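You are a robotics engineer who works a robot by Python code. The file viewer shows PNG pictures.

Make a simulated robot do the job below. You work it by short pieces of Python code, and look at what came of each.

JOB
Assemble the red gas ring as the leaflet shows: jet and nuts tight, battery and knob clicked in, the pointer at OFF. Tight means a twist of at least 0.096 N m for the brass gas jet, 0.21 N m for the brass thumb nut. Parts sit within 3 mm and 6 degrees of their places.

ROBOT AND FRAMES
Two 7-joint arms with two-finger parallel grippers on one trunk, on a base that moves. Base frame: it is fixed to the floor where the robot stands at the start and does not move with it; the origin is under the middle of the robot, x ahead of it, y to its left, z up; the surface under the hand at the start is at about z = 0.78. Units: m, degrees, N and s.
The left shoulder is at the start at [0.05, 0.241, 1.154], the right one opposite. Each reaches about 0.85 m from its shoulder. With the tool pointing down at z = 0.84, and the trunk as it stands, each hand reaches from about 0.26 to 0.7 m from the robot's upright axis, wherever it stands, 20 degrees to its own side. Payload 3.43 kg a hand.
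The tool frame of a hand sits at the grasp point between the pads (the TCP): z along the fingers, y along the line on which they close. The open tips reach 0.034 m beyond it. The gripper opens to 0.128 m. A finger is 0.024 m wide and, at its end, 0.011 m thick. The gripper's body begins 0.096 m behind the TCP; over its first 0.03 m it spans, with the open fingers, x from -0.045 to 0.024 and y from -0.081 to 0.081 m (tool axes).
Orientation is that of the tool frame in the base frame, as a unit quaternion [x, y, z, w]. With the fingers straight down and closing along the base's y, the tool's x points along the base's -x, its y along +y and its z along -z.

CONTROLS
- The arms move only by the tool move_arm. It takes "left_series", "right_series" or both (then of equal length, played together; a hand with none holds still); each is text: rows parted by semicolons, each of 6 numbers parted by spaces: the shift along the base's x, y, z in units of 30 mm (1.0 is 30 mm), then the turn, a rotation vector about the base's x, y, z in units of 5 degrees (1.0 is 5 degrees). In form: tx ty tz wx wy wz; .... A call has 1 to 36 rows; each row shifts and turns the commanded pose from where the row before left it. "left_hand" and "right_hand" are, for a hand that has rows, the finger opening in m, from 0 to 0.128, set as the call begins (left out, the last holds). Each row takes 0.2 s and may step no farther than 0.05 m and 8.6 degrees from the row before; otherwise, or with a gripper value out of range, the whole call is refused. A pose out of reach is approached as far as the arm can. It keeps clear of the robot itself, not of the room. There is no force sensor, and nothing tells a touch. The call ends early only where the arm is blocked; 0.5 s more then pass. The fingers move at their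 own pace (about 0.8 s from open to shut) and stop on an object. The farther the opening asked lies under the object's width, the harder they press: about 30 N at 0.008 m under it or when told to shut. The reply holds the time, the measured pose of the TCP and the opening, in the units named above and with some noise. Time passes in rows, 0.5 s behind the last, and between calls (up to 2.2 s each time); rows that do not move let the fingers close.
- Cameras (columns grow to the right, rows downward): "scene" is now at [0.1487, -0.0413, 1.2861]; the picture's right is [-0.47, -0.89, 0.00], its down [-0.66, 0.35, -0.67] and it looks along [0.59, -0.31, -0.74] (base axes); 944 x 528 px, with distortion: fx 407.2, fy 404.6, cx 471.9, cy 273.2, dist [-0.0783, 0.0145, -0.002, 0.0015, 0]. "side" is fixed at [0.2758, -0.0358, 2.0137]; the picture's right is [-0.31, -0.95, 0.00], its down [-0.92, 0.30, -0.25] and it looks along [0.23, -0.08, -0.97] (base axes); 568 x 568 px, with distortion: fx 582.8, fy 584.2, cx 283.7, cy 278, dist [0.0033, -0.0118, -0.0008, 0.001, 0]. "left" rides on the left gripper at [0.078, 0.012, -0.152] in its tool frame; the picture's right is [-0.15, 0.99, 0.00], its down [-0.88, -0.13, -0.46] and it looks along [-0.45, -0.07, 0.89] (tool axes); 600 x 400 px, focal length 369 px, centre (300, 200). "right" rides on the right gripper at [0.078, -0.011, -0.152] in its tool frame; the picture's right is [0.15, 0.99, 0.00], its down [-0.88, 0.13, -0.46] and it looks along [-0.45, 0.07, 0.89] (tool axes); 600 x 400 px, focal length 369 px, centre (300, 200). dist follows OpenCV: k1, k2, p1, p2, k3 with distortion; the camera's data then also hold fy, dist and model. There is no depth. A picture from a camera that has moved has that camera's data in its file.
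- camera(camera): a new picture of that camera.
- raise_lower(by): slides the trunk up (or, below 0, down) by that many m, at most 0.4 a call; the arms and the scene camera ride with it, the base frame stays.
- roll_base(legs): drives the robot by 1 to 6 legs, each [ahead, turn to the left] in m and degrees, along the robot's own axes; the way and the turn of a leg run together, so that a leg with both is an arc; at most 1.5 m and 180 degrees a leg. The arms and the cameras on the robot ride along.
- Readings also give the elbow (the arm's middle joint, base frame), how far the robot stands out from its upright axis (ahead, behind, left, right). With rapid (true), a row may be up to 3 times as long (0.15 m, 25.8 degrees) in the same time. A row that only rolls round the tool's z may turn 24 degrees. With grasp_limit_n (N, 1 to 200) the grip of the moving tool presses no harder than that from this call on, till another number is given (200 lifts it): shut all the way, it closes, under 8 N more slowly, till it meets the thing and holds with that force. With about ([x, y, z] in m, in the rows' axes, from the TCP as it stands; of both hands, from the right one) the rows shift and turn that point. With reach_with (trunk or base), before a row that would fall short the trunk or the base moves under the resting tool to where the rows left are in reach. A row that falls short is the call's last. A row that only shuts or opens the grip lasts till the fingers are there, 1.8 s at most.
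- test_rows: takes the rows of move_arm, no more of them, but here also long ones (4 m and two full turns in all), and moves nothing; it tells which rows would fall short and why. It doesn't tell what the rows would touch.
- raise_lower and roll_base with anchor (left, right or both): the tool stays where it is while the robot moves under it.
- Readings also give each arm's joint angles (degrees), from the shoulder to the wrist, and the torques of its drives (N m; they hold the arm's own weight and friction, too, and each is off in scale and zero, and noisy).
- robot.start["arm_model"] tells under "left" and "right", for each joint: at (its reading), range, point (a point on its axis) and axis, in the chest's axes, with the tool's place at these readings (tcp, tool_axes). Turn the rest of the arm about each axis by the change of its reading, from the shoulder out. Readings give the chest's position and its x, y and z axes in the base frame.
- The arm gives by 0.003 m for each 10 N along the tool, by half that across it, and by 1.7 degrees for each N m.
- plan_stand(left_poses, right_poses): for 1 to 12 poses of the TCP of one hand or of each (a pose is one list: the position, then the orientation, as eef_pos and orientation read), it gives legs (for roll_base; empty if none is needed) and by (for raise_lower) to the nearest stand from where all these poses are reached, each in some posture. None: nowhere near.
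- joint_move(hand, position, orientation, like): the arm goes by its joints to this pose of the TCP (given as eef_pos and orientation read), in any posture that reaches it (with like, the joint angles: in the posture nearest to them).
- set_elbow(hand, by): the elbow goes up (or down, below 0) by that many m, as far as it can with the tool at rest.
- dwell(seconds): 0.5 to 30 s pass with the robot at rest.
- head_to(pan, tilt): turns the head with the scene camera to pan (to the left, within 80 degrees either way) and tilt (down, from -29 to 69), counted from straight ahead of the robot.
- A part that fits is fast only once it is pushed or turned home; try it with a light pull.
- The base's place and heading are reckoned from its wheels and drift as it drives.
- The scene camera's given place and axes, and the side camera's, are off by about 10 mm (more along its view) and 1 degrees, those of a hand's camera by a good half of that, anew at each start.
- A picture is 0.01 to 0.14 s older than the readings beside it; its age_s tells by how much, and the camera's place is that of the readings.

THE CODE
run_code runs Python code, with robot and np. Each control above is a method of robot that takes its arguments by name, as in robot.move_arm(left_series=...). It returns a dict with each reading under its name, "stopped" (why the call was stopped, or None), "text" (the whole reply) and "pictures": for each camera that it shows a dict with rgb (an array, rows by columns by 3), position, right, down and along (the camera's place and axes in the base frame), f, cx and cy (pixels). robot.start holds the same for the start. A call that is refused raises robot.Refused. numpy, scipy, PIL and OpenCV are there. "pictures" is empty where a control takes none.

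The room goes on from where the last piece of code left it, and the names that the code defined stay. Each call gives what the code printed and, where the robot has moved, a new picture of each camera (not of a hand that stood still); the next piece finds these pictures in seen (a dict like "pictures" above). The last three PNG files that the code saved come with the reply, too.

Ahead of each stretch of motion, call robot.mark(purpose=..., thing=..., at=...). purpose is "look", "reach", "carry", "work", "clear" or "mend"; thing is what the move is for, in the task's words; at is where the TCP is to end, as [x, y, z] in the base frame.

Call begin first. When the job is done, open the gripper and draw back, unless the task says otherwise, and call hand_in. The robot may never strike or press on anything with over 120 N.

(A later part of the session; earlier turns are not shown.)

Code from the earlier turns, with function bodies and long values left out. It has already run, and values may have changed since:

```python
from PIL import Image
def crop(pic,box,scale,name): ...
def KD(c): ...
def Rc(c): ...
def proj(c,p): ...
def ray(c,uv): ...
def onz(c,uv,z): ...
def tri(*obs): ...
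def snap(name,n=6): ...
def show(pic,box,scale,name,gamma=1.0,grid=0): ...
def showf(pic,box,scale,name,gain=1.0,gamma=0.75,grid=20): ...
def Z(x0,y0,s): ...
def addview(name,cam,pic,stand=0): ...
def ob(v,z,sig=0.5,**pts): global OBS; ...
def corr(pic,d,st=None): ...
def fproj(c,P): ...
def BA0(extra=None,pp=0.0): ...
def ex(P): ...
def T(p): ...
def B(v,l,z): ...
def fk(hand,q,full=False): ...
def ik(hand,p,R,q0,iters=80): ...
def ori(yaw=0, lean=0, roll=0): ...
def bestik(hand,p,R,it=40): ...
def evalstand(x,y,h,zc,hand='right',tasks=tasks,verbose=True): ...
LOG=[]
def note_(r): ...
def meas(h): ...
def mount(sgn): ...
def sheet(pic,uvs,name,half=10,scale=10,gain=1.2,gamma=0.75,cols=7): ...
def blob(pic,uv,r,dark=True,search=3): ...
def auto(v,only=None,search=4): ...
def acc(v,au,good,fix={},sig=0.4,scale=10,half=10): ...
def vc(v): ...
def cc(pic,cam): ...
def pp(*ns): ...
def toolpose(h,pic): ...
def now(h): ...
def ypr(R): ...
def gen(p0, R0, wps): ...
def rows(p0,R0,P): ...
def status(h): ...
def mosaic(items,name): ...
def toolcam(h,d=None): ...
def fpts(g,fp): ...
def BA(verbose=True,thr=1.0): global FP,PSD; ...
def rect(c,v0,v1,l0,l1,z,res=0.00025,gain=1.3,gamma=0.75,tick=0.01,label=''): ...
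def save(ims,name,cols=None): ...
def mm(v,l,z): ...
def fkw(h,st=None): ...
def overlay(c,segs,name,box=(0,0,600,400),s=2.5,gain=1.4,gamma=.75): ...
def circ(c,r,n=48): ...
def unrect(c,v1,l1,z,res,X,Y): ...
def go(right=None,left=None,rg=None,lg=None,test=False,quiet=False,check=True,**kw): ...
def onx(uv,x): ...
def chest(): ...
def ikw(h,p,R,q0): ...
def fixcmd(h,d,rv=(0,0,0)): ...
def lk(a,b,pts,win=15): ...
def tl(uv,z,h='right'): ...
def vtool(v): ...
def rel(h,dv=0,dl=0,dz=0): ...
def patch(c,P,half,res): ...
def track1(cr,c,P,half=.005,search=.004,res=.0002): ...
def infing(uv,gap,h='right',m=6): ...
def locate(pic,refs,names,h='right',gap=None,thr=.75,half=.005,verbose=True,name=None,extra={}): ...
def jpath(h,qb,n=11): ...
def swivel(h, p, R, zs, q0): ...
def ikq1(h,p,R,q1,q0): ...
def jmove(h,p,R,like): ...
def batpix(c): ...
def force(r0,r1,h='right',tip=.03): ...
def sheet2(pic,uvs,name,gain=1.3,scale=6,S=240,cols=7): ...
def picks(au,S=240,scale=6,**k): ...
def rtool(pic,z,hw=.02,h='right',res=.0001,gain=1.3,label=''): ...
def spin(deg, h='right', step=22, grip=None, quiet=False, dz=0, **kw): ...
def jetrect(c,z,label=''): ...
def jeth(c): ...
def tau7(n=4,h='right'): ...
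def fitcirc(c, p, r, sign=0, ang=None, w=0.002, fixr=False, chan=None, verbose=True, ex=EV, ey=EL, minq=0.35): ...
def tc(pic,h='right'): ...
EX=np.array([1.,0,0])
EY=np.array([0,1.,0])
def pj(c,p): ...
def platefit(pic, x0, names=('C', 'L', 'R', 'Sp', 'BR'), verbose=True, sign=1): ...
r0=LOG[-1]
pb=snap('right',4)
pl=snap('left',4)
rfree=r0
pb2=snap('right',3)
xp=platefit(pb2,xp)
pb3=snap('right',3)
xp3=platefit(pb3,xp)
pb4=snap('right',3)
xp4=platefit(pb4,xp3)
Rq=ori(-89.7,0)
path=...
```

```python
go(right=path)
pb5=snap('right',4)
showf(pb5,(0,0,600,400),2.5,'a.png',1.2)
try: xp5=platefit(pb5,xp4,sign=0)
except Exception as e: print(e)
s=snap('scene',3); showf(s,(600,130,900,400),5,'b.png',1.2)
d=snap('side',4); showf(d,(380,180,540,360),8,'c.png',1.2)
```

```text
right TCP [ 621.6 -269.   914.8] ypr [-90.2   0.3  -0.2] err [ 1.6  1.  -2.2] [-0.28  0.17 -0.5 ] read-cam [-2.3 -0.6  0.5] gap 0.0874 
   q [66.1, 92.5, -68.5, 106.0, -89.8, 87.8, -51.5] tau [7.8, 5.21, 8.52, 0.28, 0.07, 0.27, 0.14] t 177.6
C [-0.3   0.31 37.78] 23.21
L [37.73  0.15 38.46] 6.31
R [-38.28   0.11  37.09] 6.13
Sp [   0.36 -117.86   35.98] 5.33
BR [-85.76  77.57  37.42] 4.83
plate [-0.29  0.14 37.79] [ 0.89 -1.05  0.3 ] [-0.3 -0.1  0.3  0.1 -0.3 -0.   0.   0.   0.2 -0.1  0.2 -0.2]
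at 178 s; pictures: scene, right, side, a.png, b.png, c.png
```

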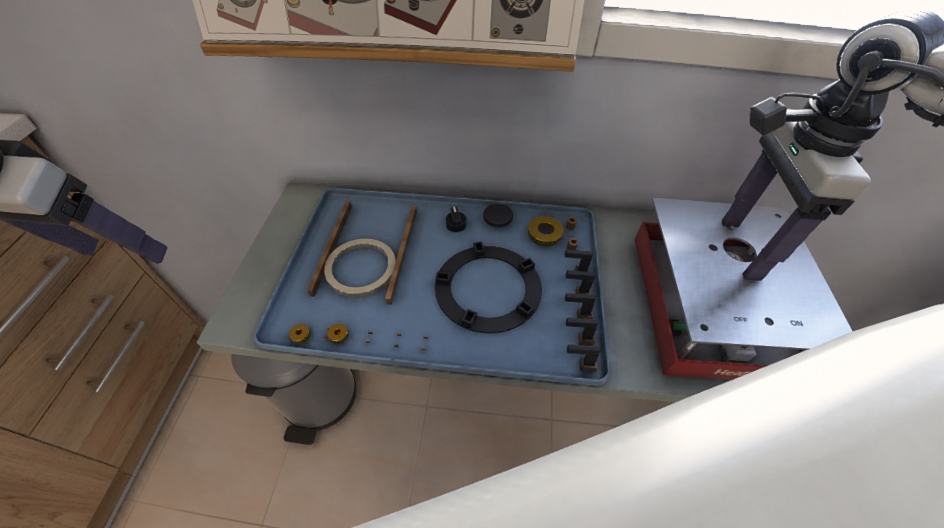

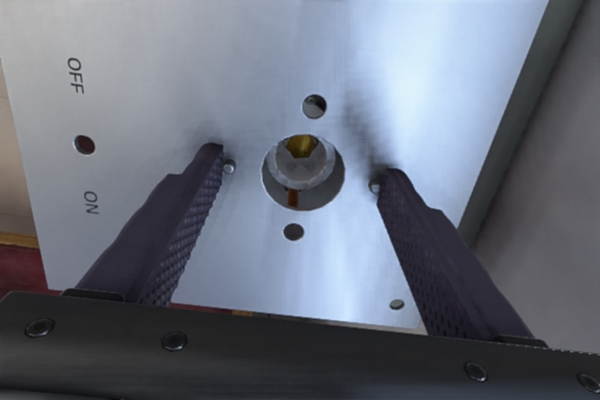

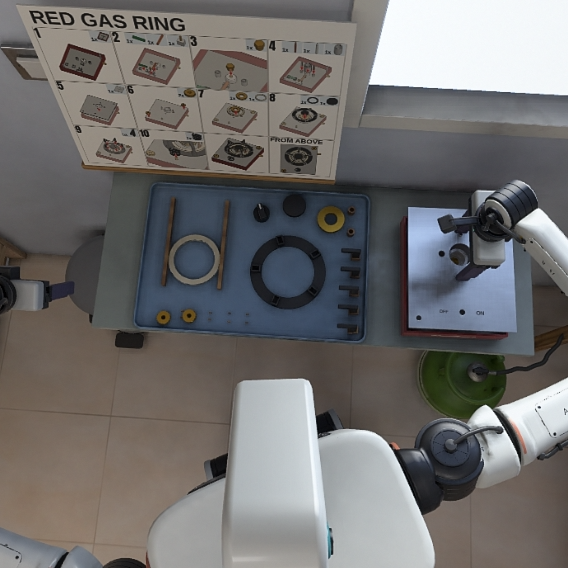

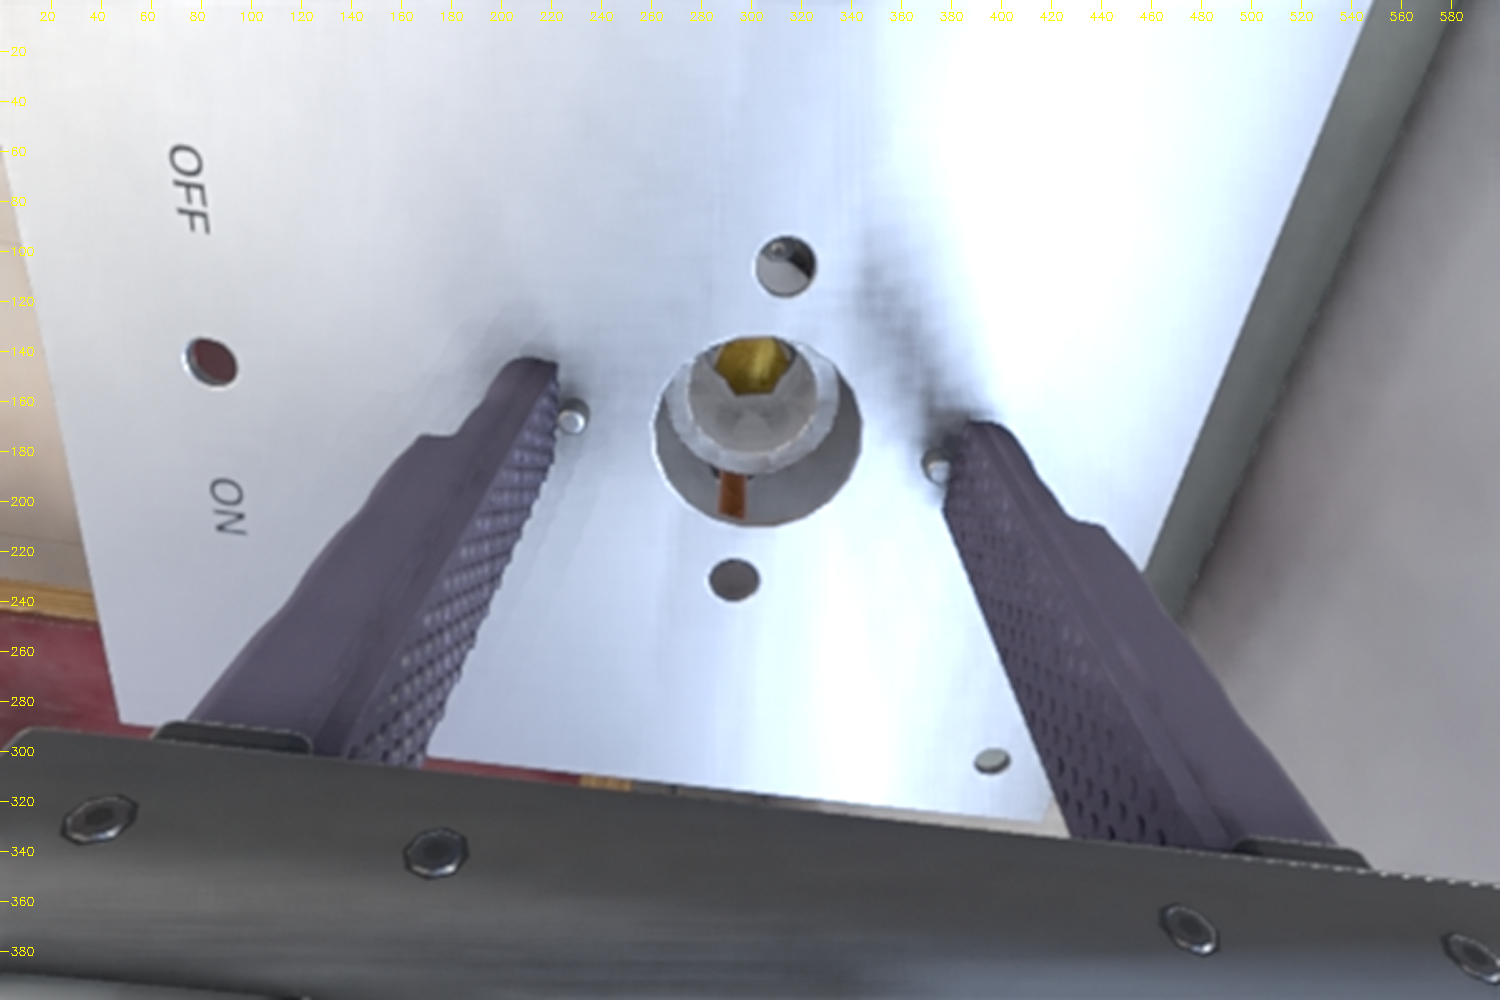

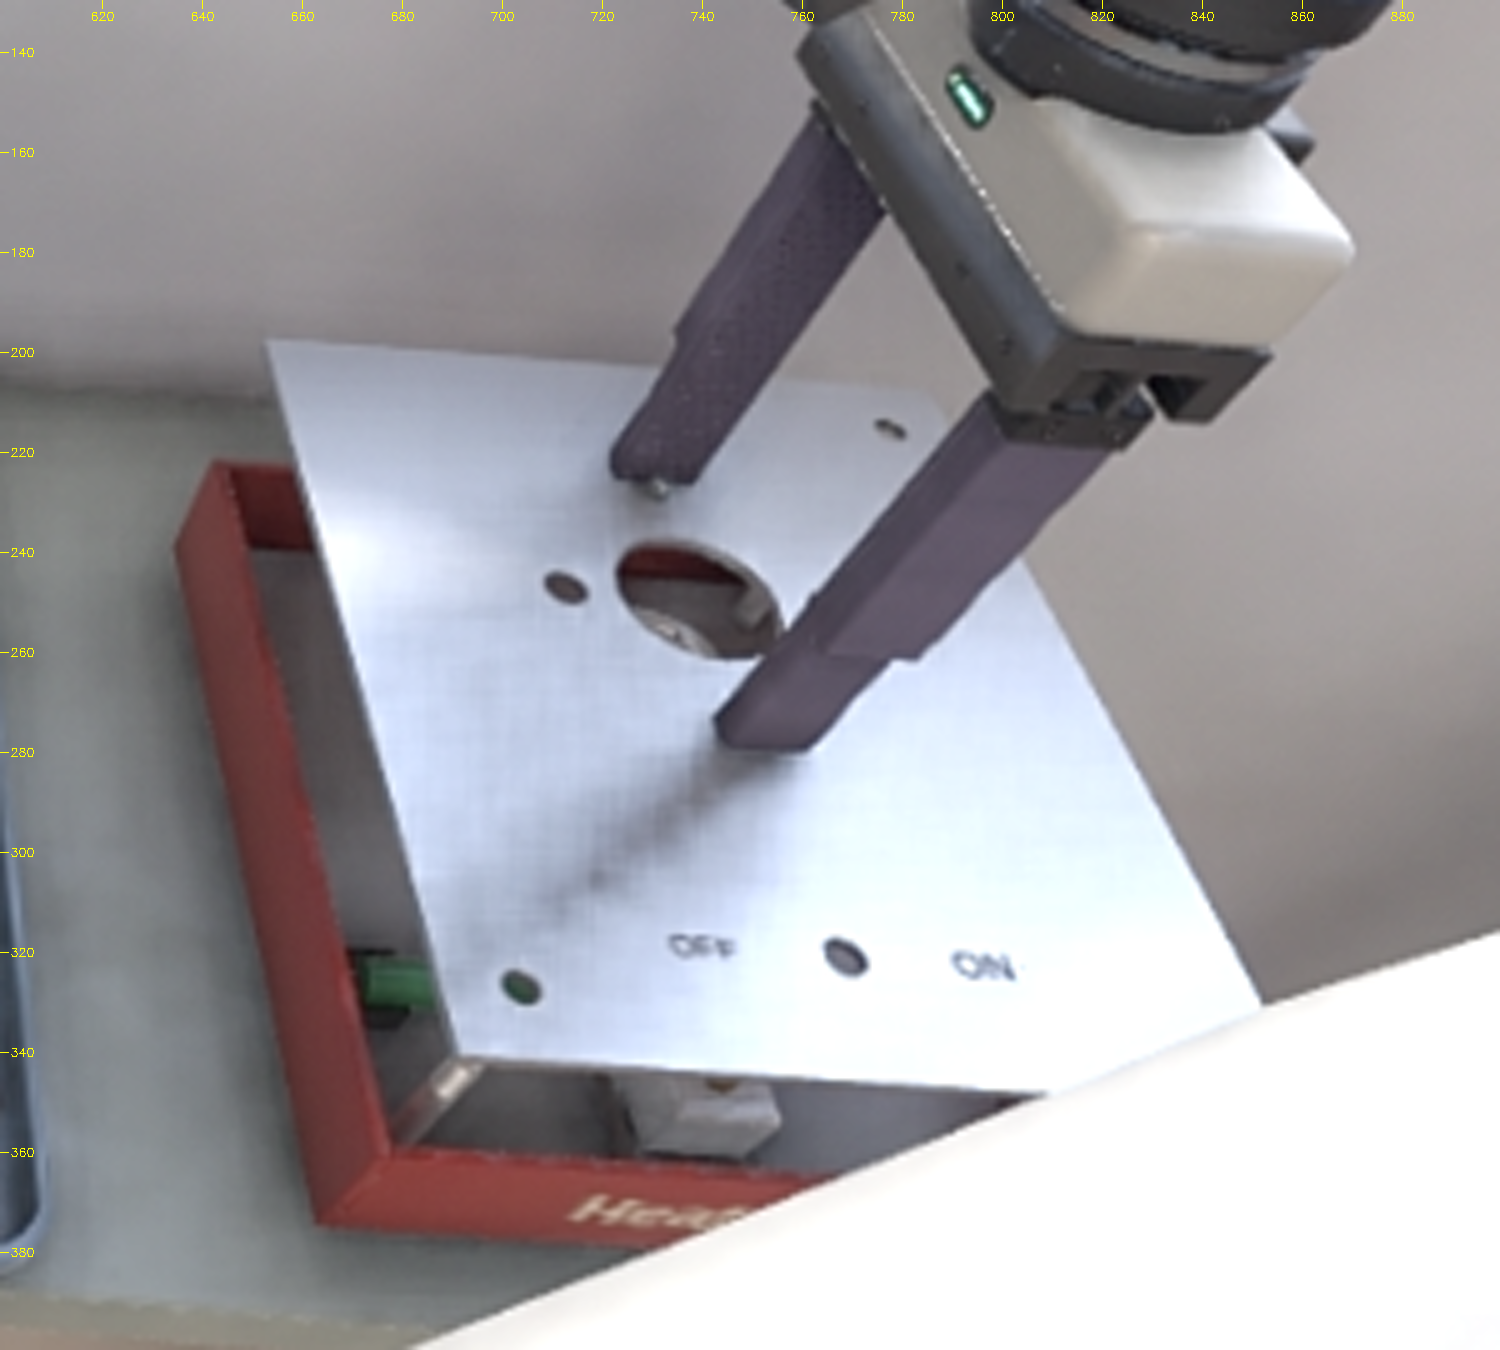

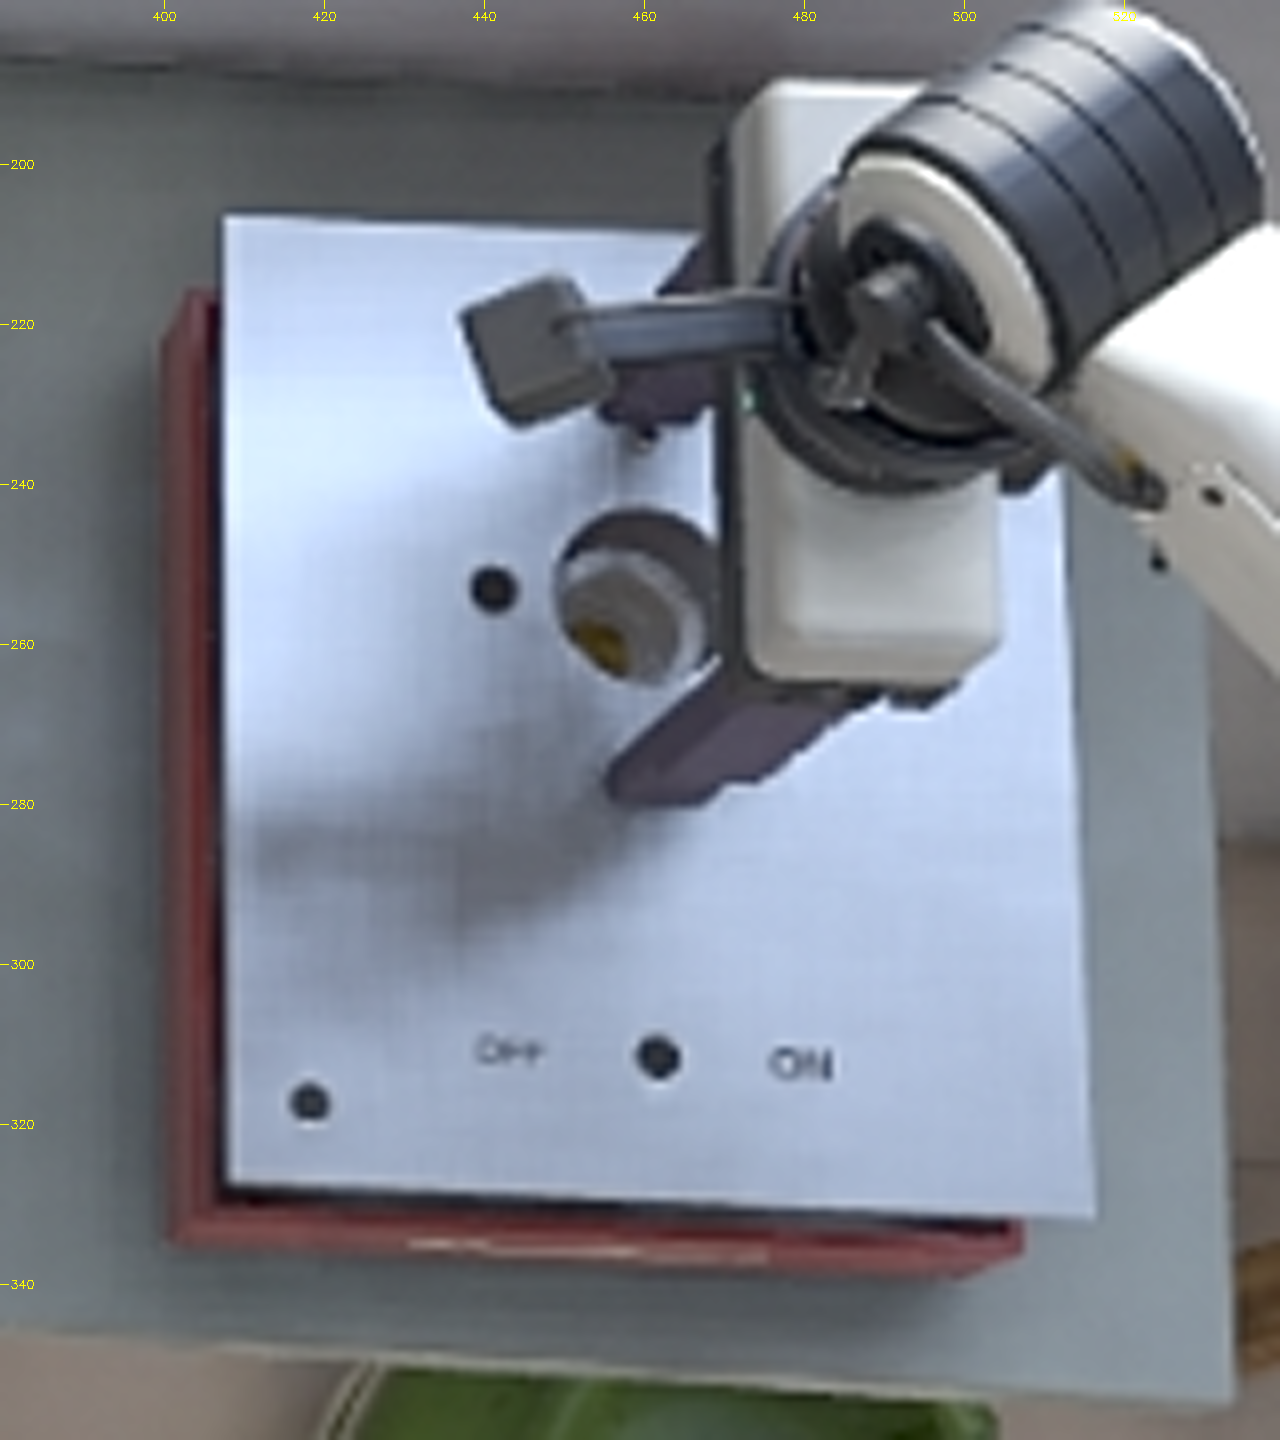

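```python
t=tc(pb5)
for z in (.064,.067):
    fitcirc(t,[0,0,z],.022,-1,ex=EX,ey=EY,w=.003,ang=range(75,286,5))
    fitcirc(t,[0,0,z],.016,0,ex=EX,ey=EY,w=.002,ang=range(75,286,5))
Image.fromarray(rtool(pb5,.066,.05,res=.0001,gain=1.0)).save('a.png')
cs=cc(s,'scene'); cd=cc(d,'side')
def hole(c,p,r):
    return fitcirc(c,p,r,1,w=.0035,ang=range(0,360,12))[0]
for c_ in (cs,cd):
    for z in (880,):
        a=hole(c_,mm(486.7+1,-185.4+1,z),.005); b=hole(c_,mm(502+1,-270+1,z),.0055); e=hole(c_,mm(621,-231,z),.006)
hole(cs,mm(699,-354.5,880),.005)
```

```text
circle [-0.79 -1.   64.  ] r 21.55 n 38 res 0.08
circle [-0.36 -1.18 64.  ] r 15.88 n 41 res 0.09
circle [-1.91 -0.81 67.  ] r 21.86 n 38 res 0.09
circle [-1.48 -1.   67.  ] r 16.1 n 41 res 0.09
circle [ 487.14 -183.21  880.  ] r 4.77 n 30 res 0.05
circle [ 502.34 -268.7   880.  ] r 5.55 n 30 res 0.13
circle [ 620.07 -230.6   880.  ] r 5.99 n 30 res 0.13
circle [ 488.27 -183.5   880.  ] r 4.73 n 30 res 0.13
circle [ 503.48 -268.69  880.  ] r 5.31 n 30 res 0.1
circle [ 620.92 -230.71  880.  ] r 6.13 n 30 res 0.13
circle [ 697.67 -354.24  880.  ] r 4.59 n 28 res 0.11
at 178 s; pictures: a.png
```

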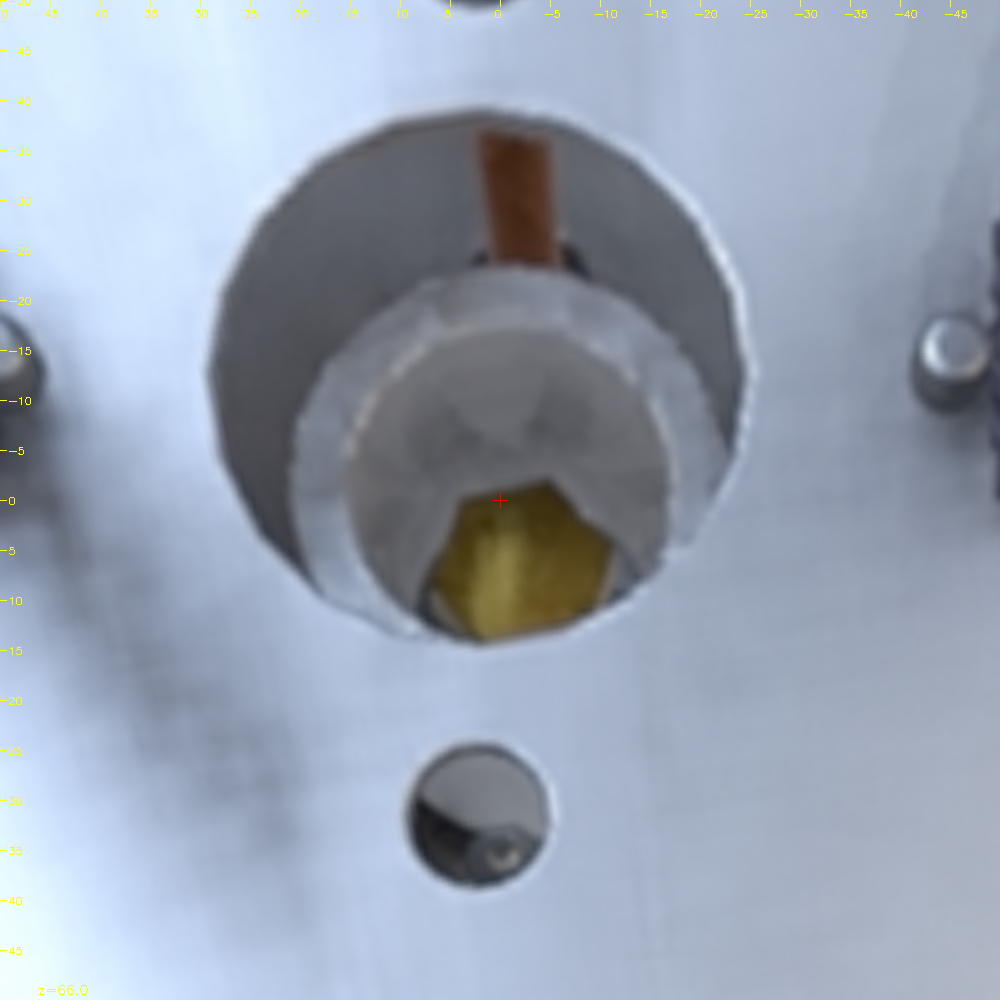

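```python
r0=LOG[-1]
Rq=ori(-89.55,0)
go(right=[(rel('right',-.9,-1.4,-6),Rq,.006),(rel('right',-.9,-1.4,-23.5),None,.005)])
print(force(r0,LOG[-1]))
pb6=snap('right',4); xp6=platefit(pb6,xp5,names=('C','Sp','BR'),sign=0)
showf(pb6,(40,70,440,320),4.5,'a.png',1.0)
s=snap('scene',4); d=snap('side',4); cs=cc(s,'scene'); cd=cc(d,'side')
mosaic([(s,(660,205,860,385),6,1.1),(d,(400,205,520,340),6,1.1)],'b.png')
```

```text
right TCP [ 620.1 -270.1  892.7] ypr [-89.7   0.4   0.1] err [ 1.   1.3 -0.8] [-0.41 -0.06 -0.15] read-cam [-1.2 -0.3 -1. ] gap 0.0874 
   q [63.7, 92.7, -70.5, 106.2, -91.1, 83.3, -51.8] tau [6.94, 4.76, 8.12, -0.21, 0.04, 0.11, 0.0] t 179.3
[-0.8 -0.   2.8]
C [-0.26  0.28 37.78] 23.17
Sp [   0.5  -117.72   35.75] 5.32
BR [-85.89  77.65  37.61] 4.87
plate [-0.3   0.26 37.73] [ 0.96 -0.96  0.4 ] [-0.   0.1  0.  -0.1  0.1 -0.   0.2 -0.2]
at 179 s; pictures: scene, right, side, a.png, b.png
```

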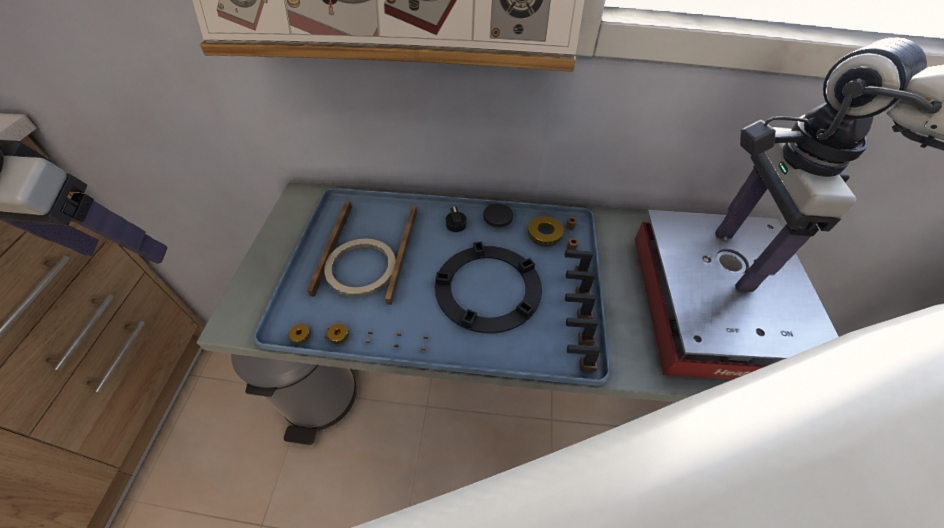

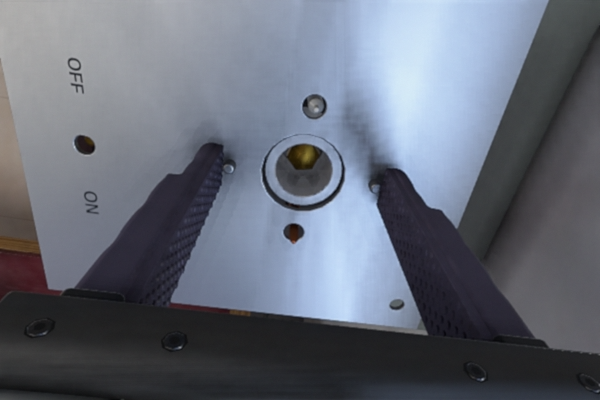

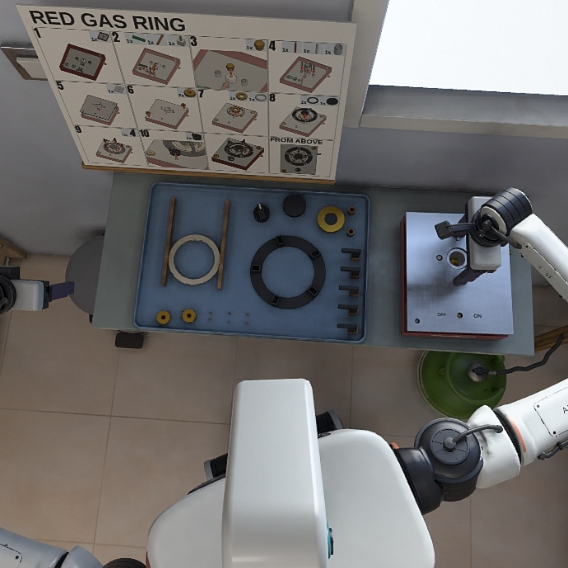

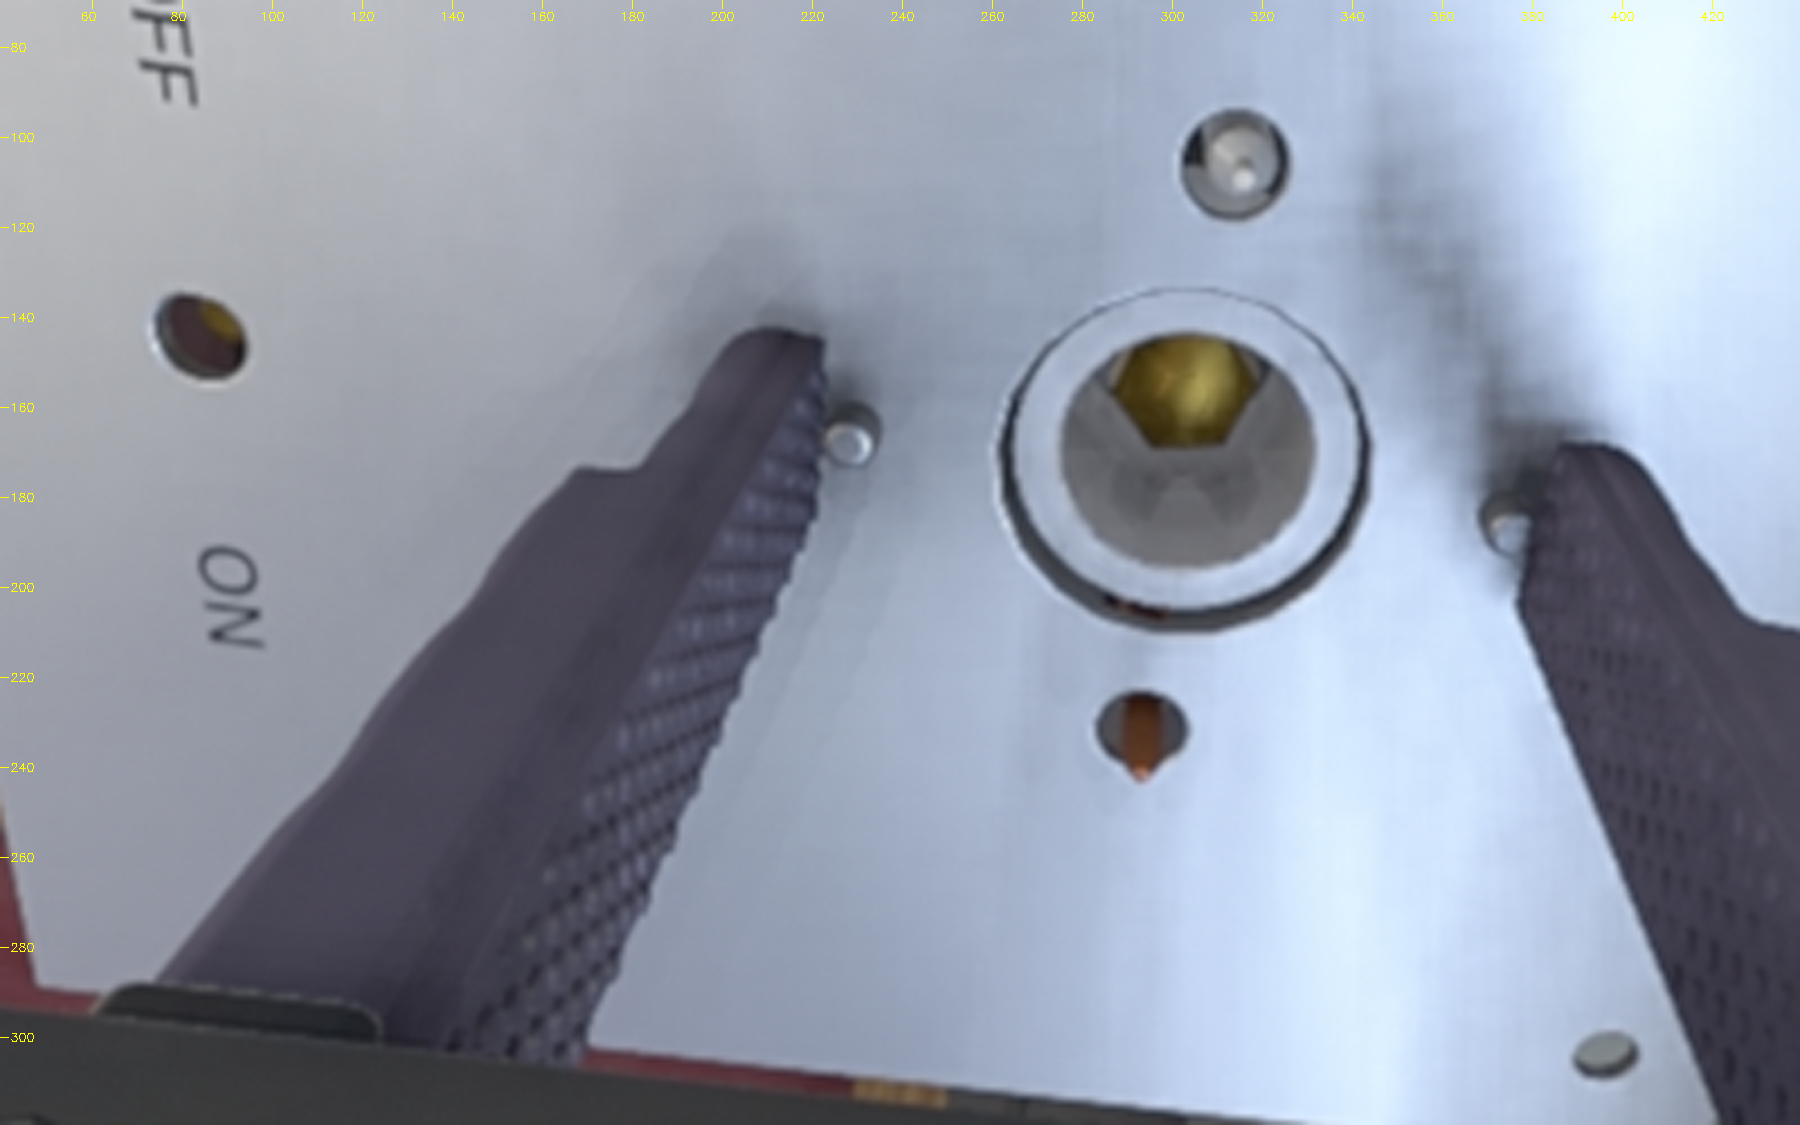

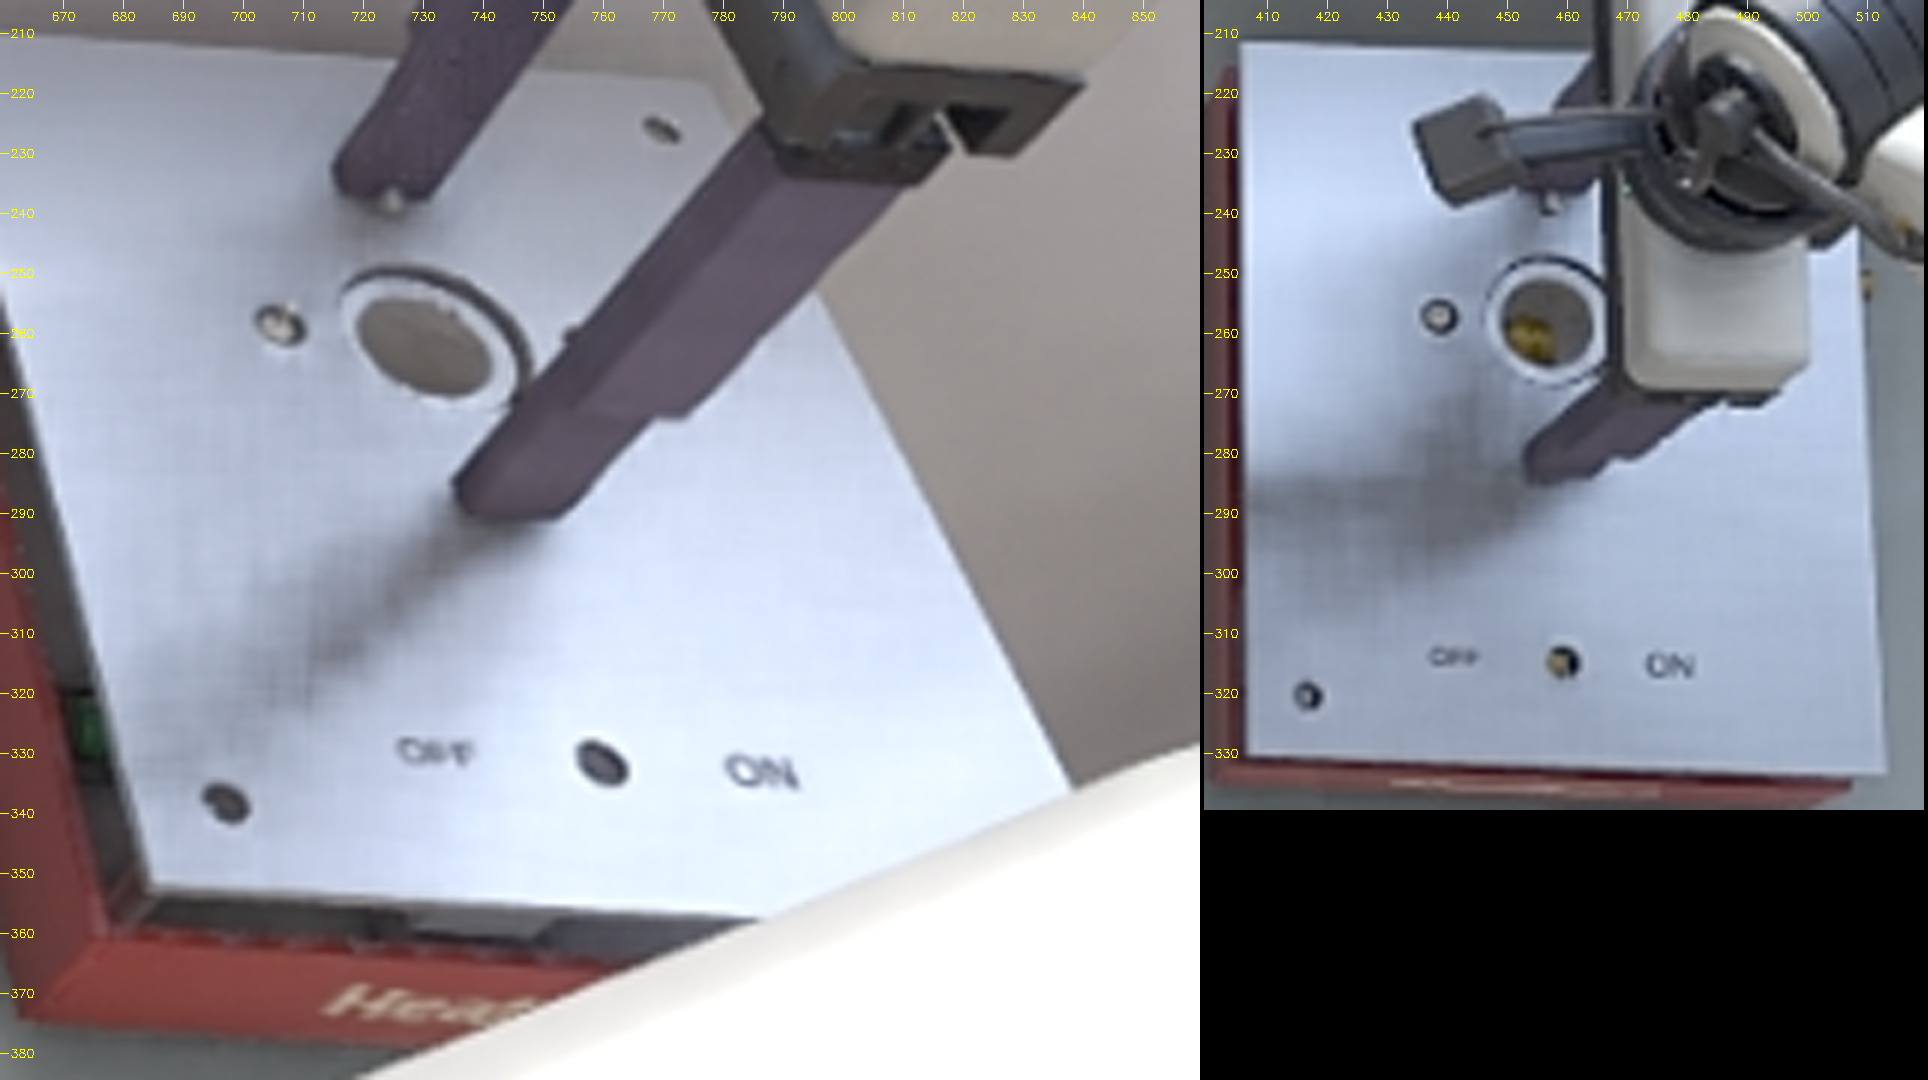

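```python
t=tc(pb6)
p,r=fitcirc(t,[0,0,.0445],.016,1,ex=EX,ey=EY,w=.002)
for c_ in (cs,):
    a=hole(c_,mm(486.7,-185.4,857.5),.005); b=hole(c_,mm(502,-270,857.5),.0055)
hole(cs,mm(698,-355.5,857.5),.005)
dv=np.clip((p[1]-xp6[1])*1000,-.6,.6); dl=np.clip((p[0]-xp6[0])*1000,-.6,.6); print(dv,dl)
r0=LOG[-1]
go(right=[(rel('right',dv*.7,dl*.7,-2),None,.002),(rel('right',dv*.7,dl*.7,-11),None,.002)])
print(force(r0,LOG[-1]))
pb7=snap('right',4); xp7=platefit(pb7,xp6,names=('C','Sp','BR'),sign=0)
showf(pb7,(40,70,440,320),4.5,'a.png',1.0)
s=snap('scene',4); d=snap('side',4); cs=cc(s,'scene'); cd=cc(d,'side')
mosaic([(s,(660,205,860,385),6,1.1),(d,(400,205,520,340),6,1.1)],'b.png')
```

```text
circle [-1.03  0.76 44.5 ] r 16.52 n 60 res 0.08
circle [ 484.14 -184.78  857.5 ] r 4.79 n 30 res 0.07
circle [ 500.07 -269.89  857.5 ] r 5.54 n 30 res 0.06
circle [ 696.45 -354.57  857.5 ] r 4.76 n 30 res 0.18
0.4991203500471828 -0.6
right TCP [ 621.4 -271.1  880.6] ypr [-89.8   0.3  -0. ] err [ 1.9  0.7 -1.9] [-0.25  0.03 -0.24] read-cam [-2.2  0.2  1.9] gap 0.0874 
   q [62.6, 92.3, -71.3, 105.6, -91.6, 81.6, -51.9] tau [7.36, 5.02, 8.13, -0.32, -0.02, 0.19, -0.01] t 181.0
[ 0.1  0.4 -0.9]
C [-0.87  0.23 35.94] 22.91
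Sp [   0.71 -117.68   35.32] 5.51
BR [-86.06  77.62  38.16] 4.64
plate [-0.39  0.18 35.01] [-0.28  2.23  0.46] [ 0.  -0.1  0.   0.1 -0.1  0.1 -0.1  0.4]
at 181 s; pictures: scene, right, side, a.png, b.png
```

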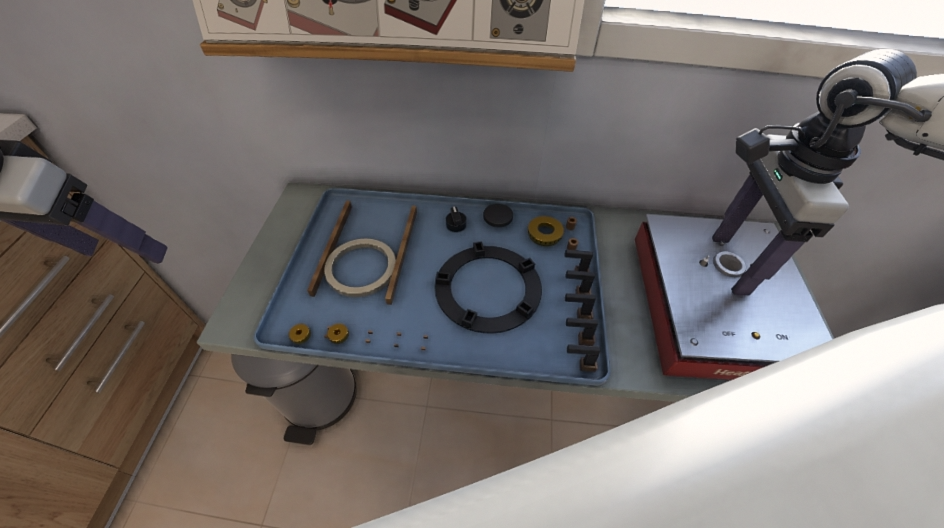

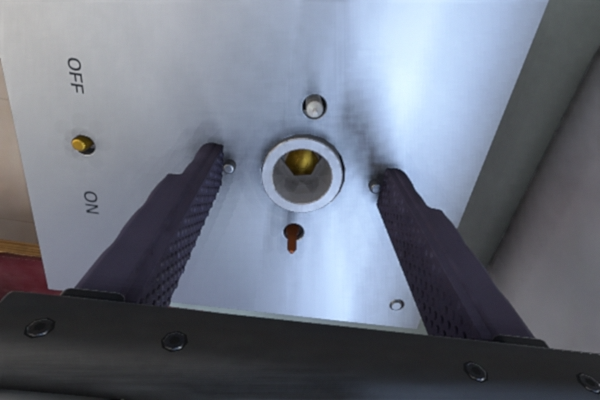

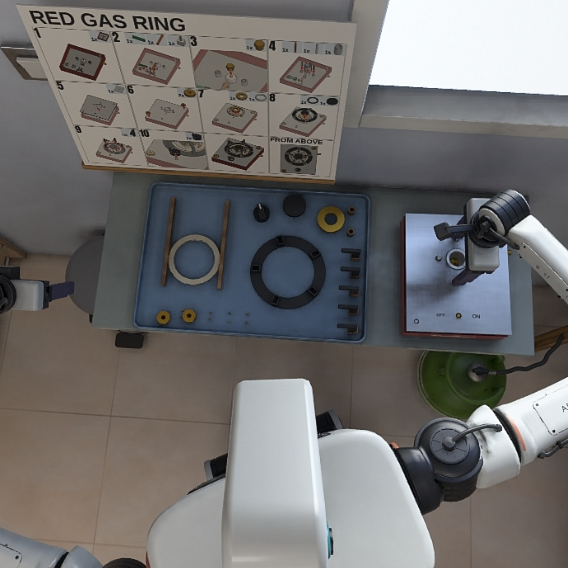

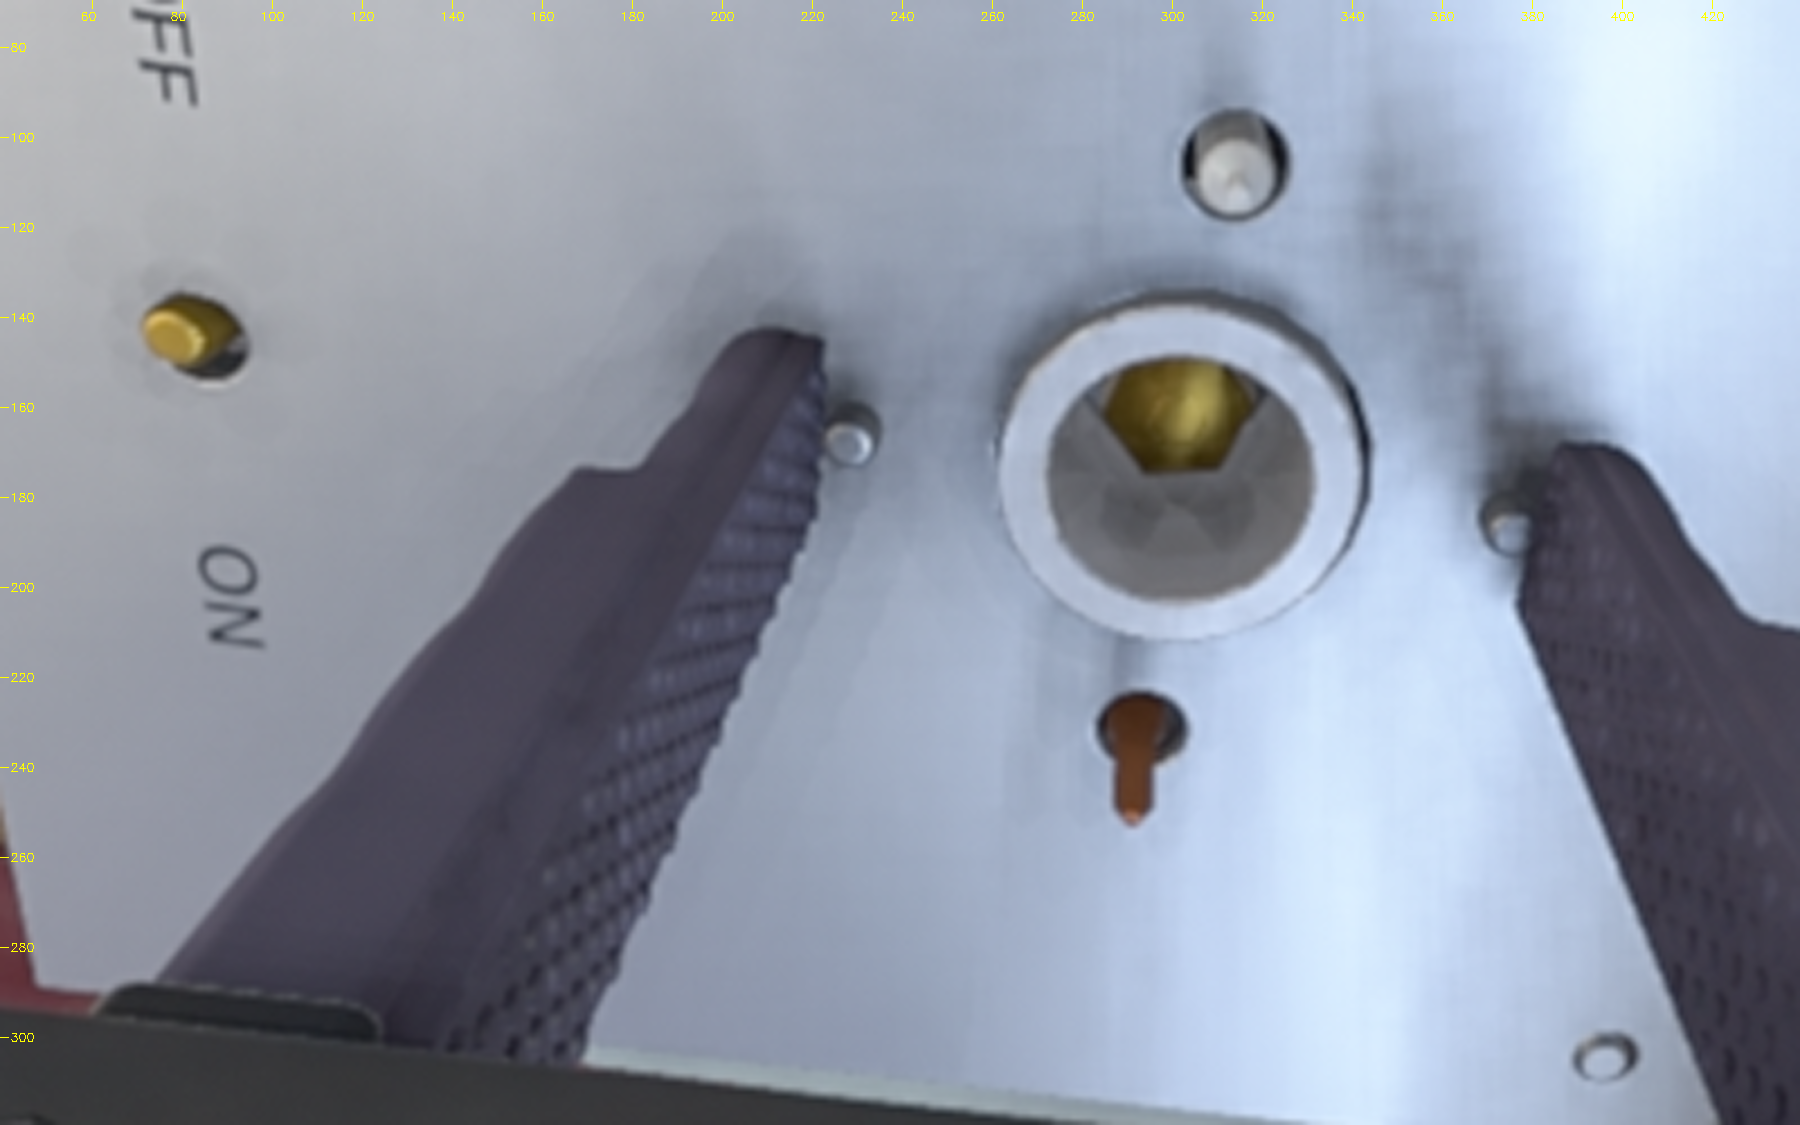

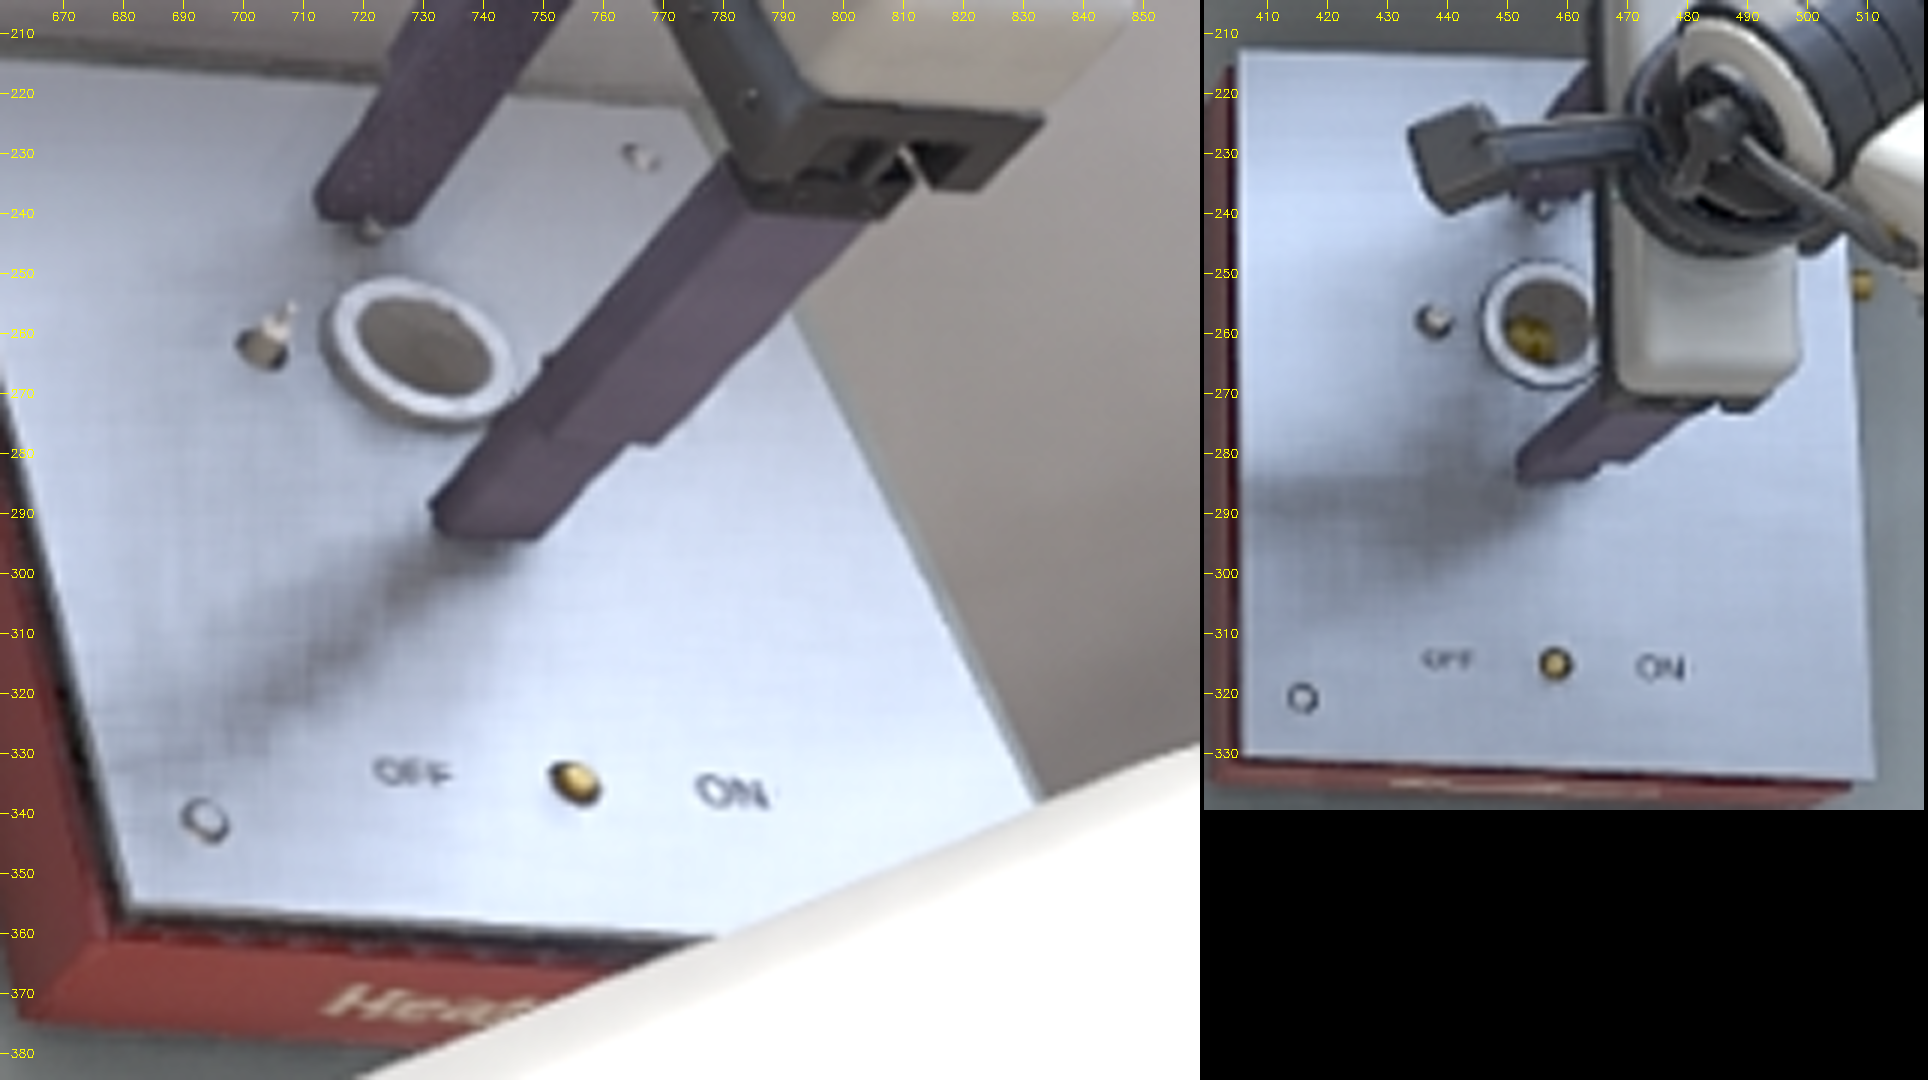

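```python
r0=LOG[-1]
go(right=[(rel('right',-.2,0,-12),None,.004),(rel('right',-.2,0,-17),None,.0025)])
print(force(r0,LOG[-1]))
pb8=snap('right',4)
s=snap('scene',4); d=snap('side',4)
mosaic([(s,(630,205,850,385),6,1.1),(d,(395,205,520,345),5,1.1)],'b.png')
```

```text
right TCP [ 619.5 -270.7  867.5] ypr [-89.9   0.2  -0.1] err [0.2 1.1 2. ] [-0.23  0.1  -0.37] read-cam [-2.2 -0.2  0.7] gap 0.0874 
   q [61.2, 91.7, -72.3, 104.9, -92.2, 79.3, -51.9] tau [6.02, 4.64, 6.11, -0.36, -0.2, -0.15, -0.01] t 182.5
[-1.1  0.2  6.2]
at 183 s; pictures: scene, right, side, b.png
```

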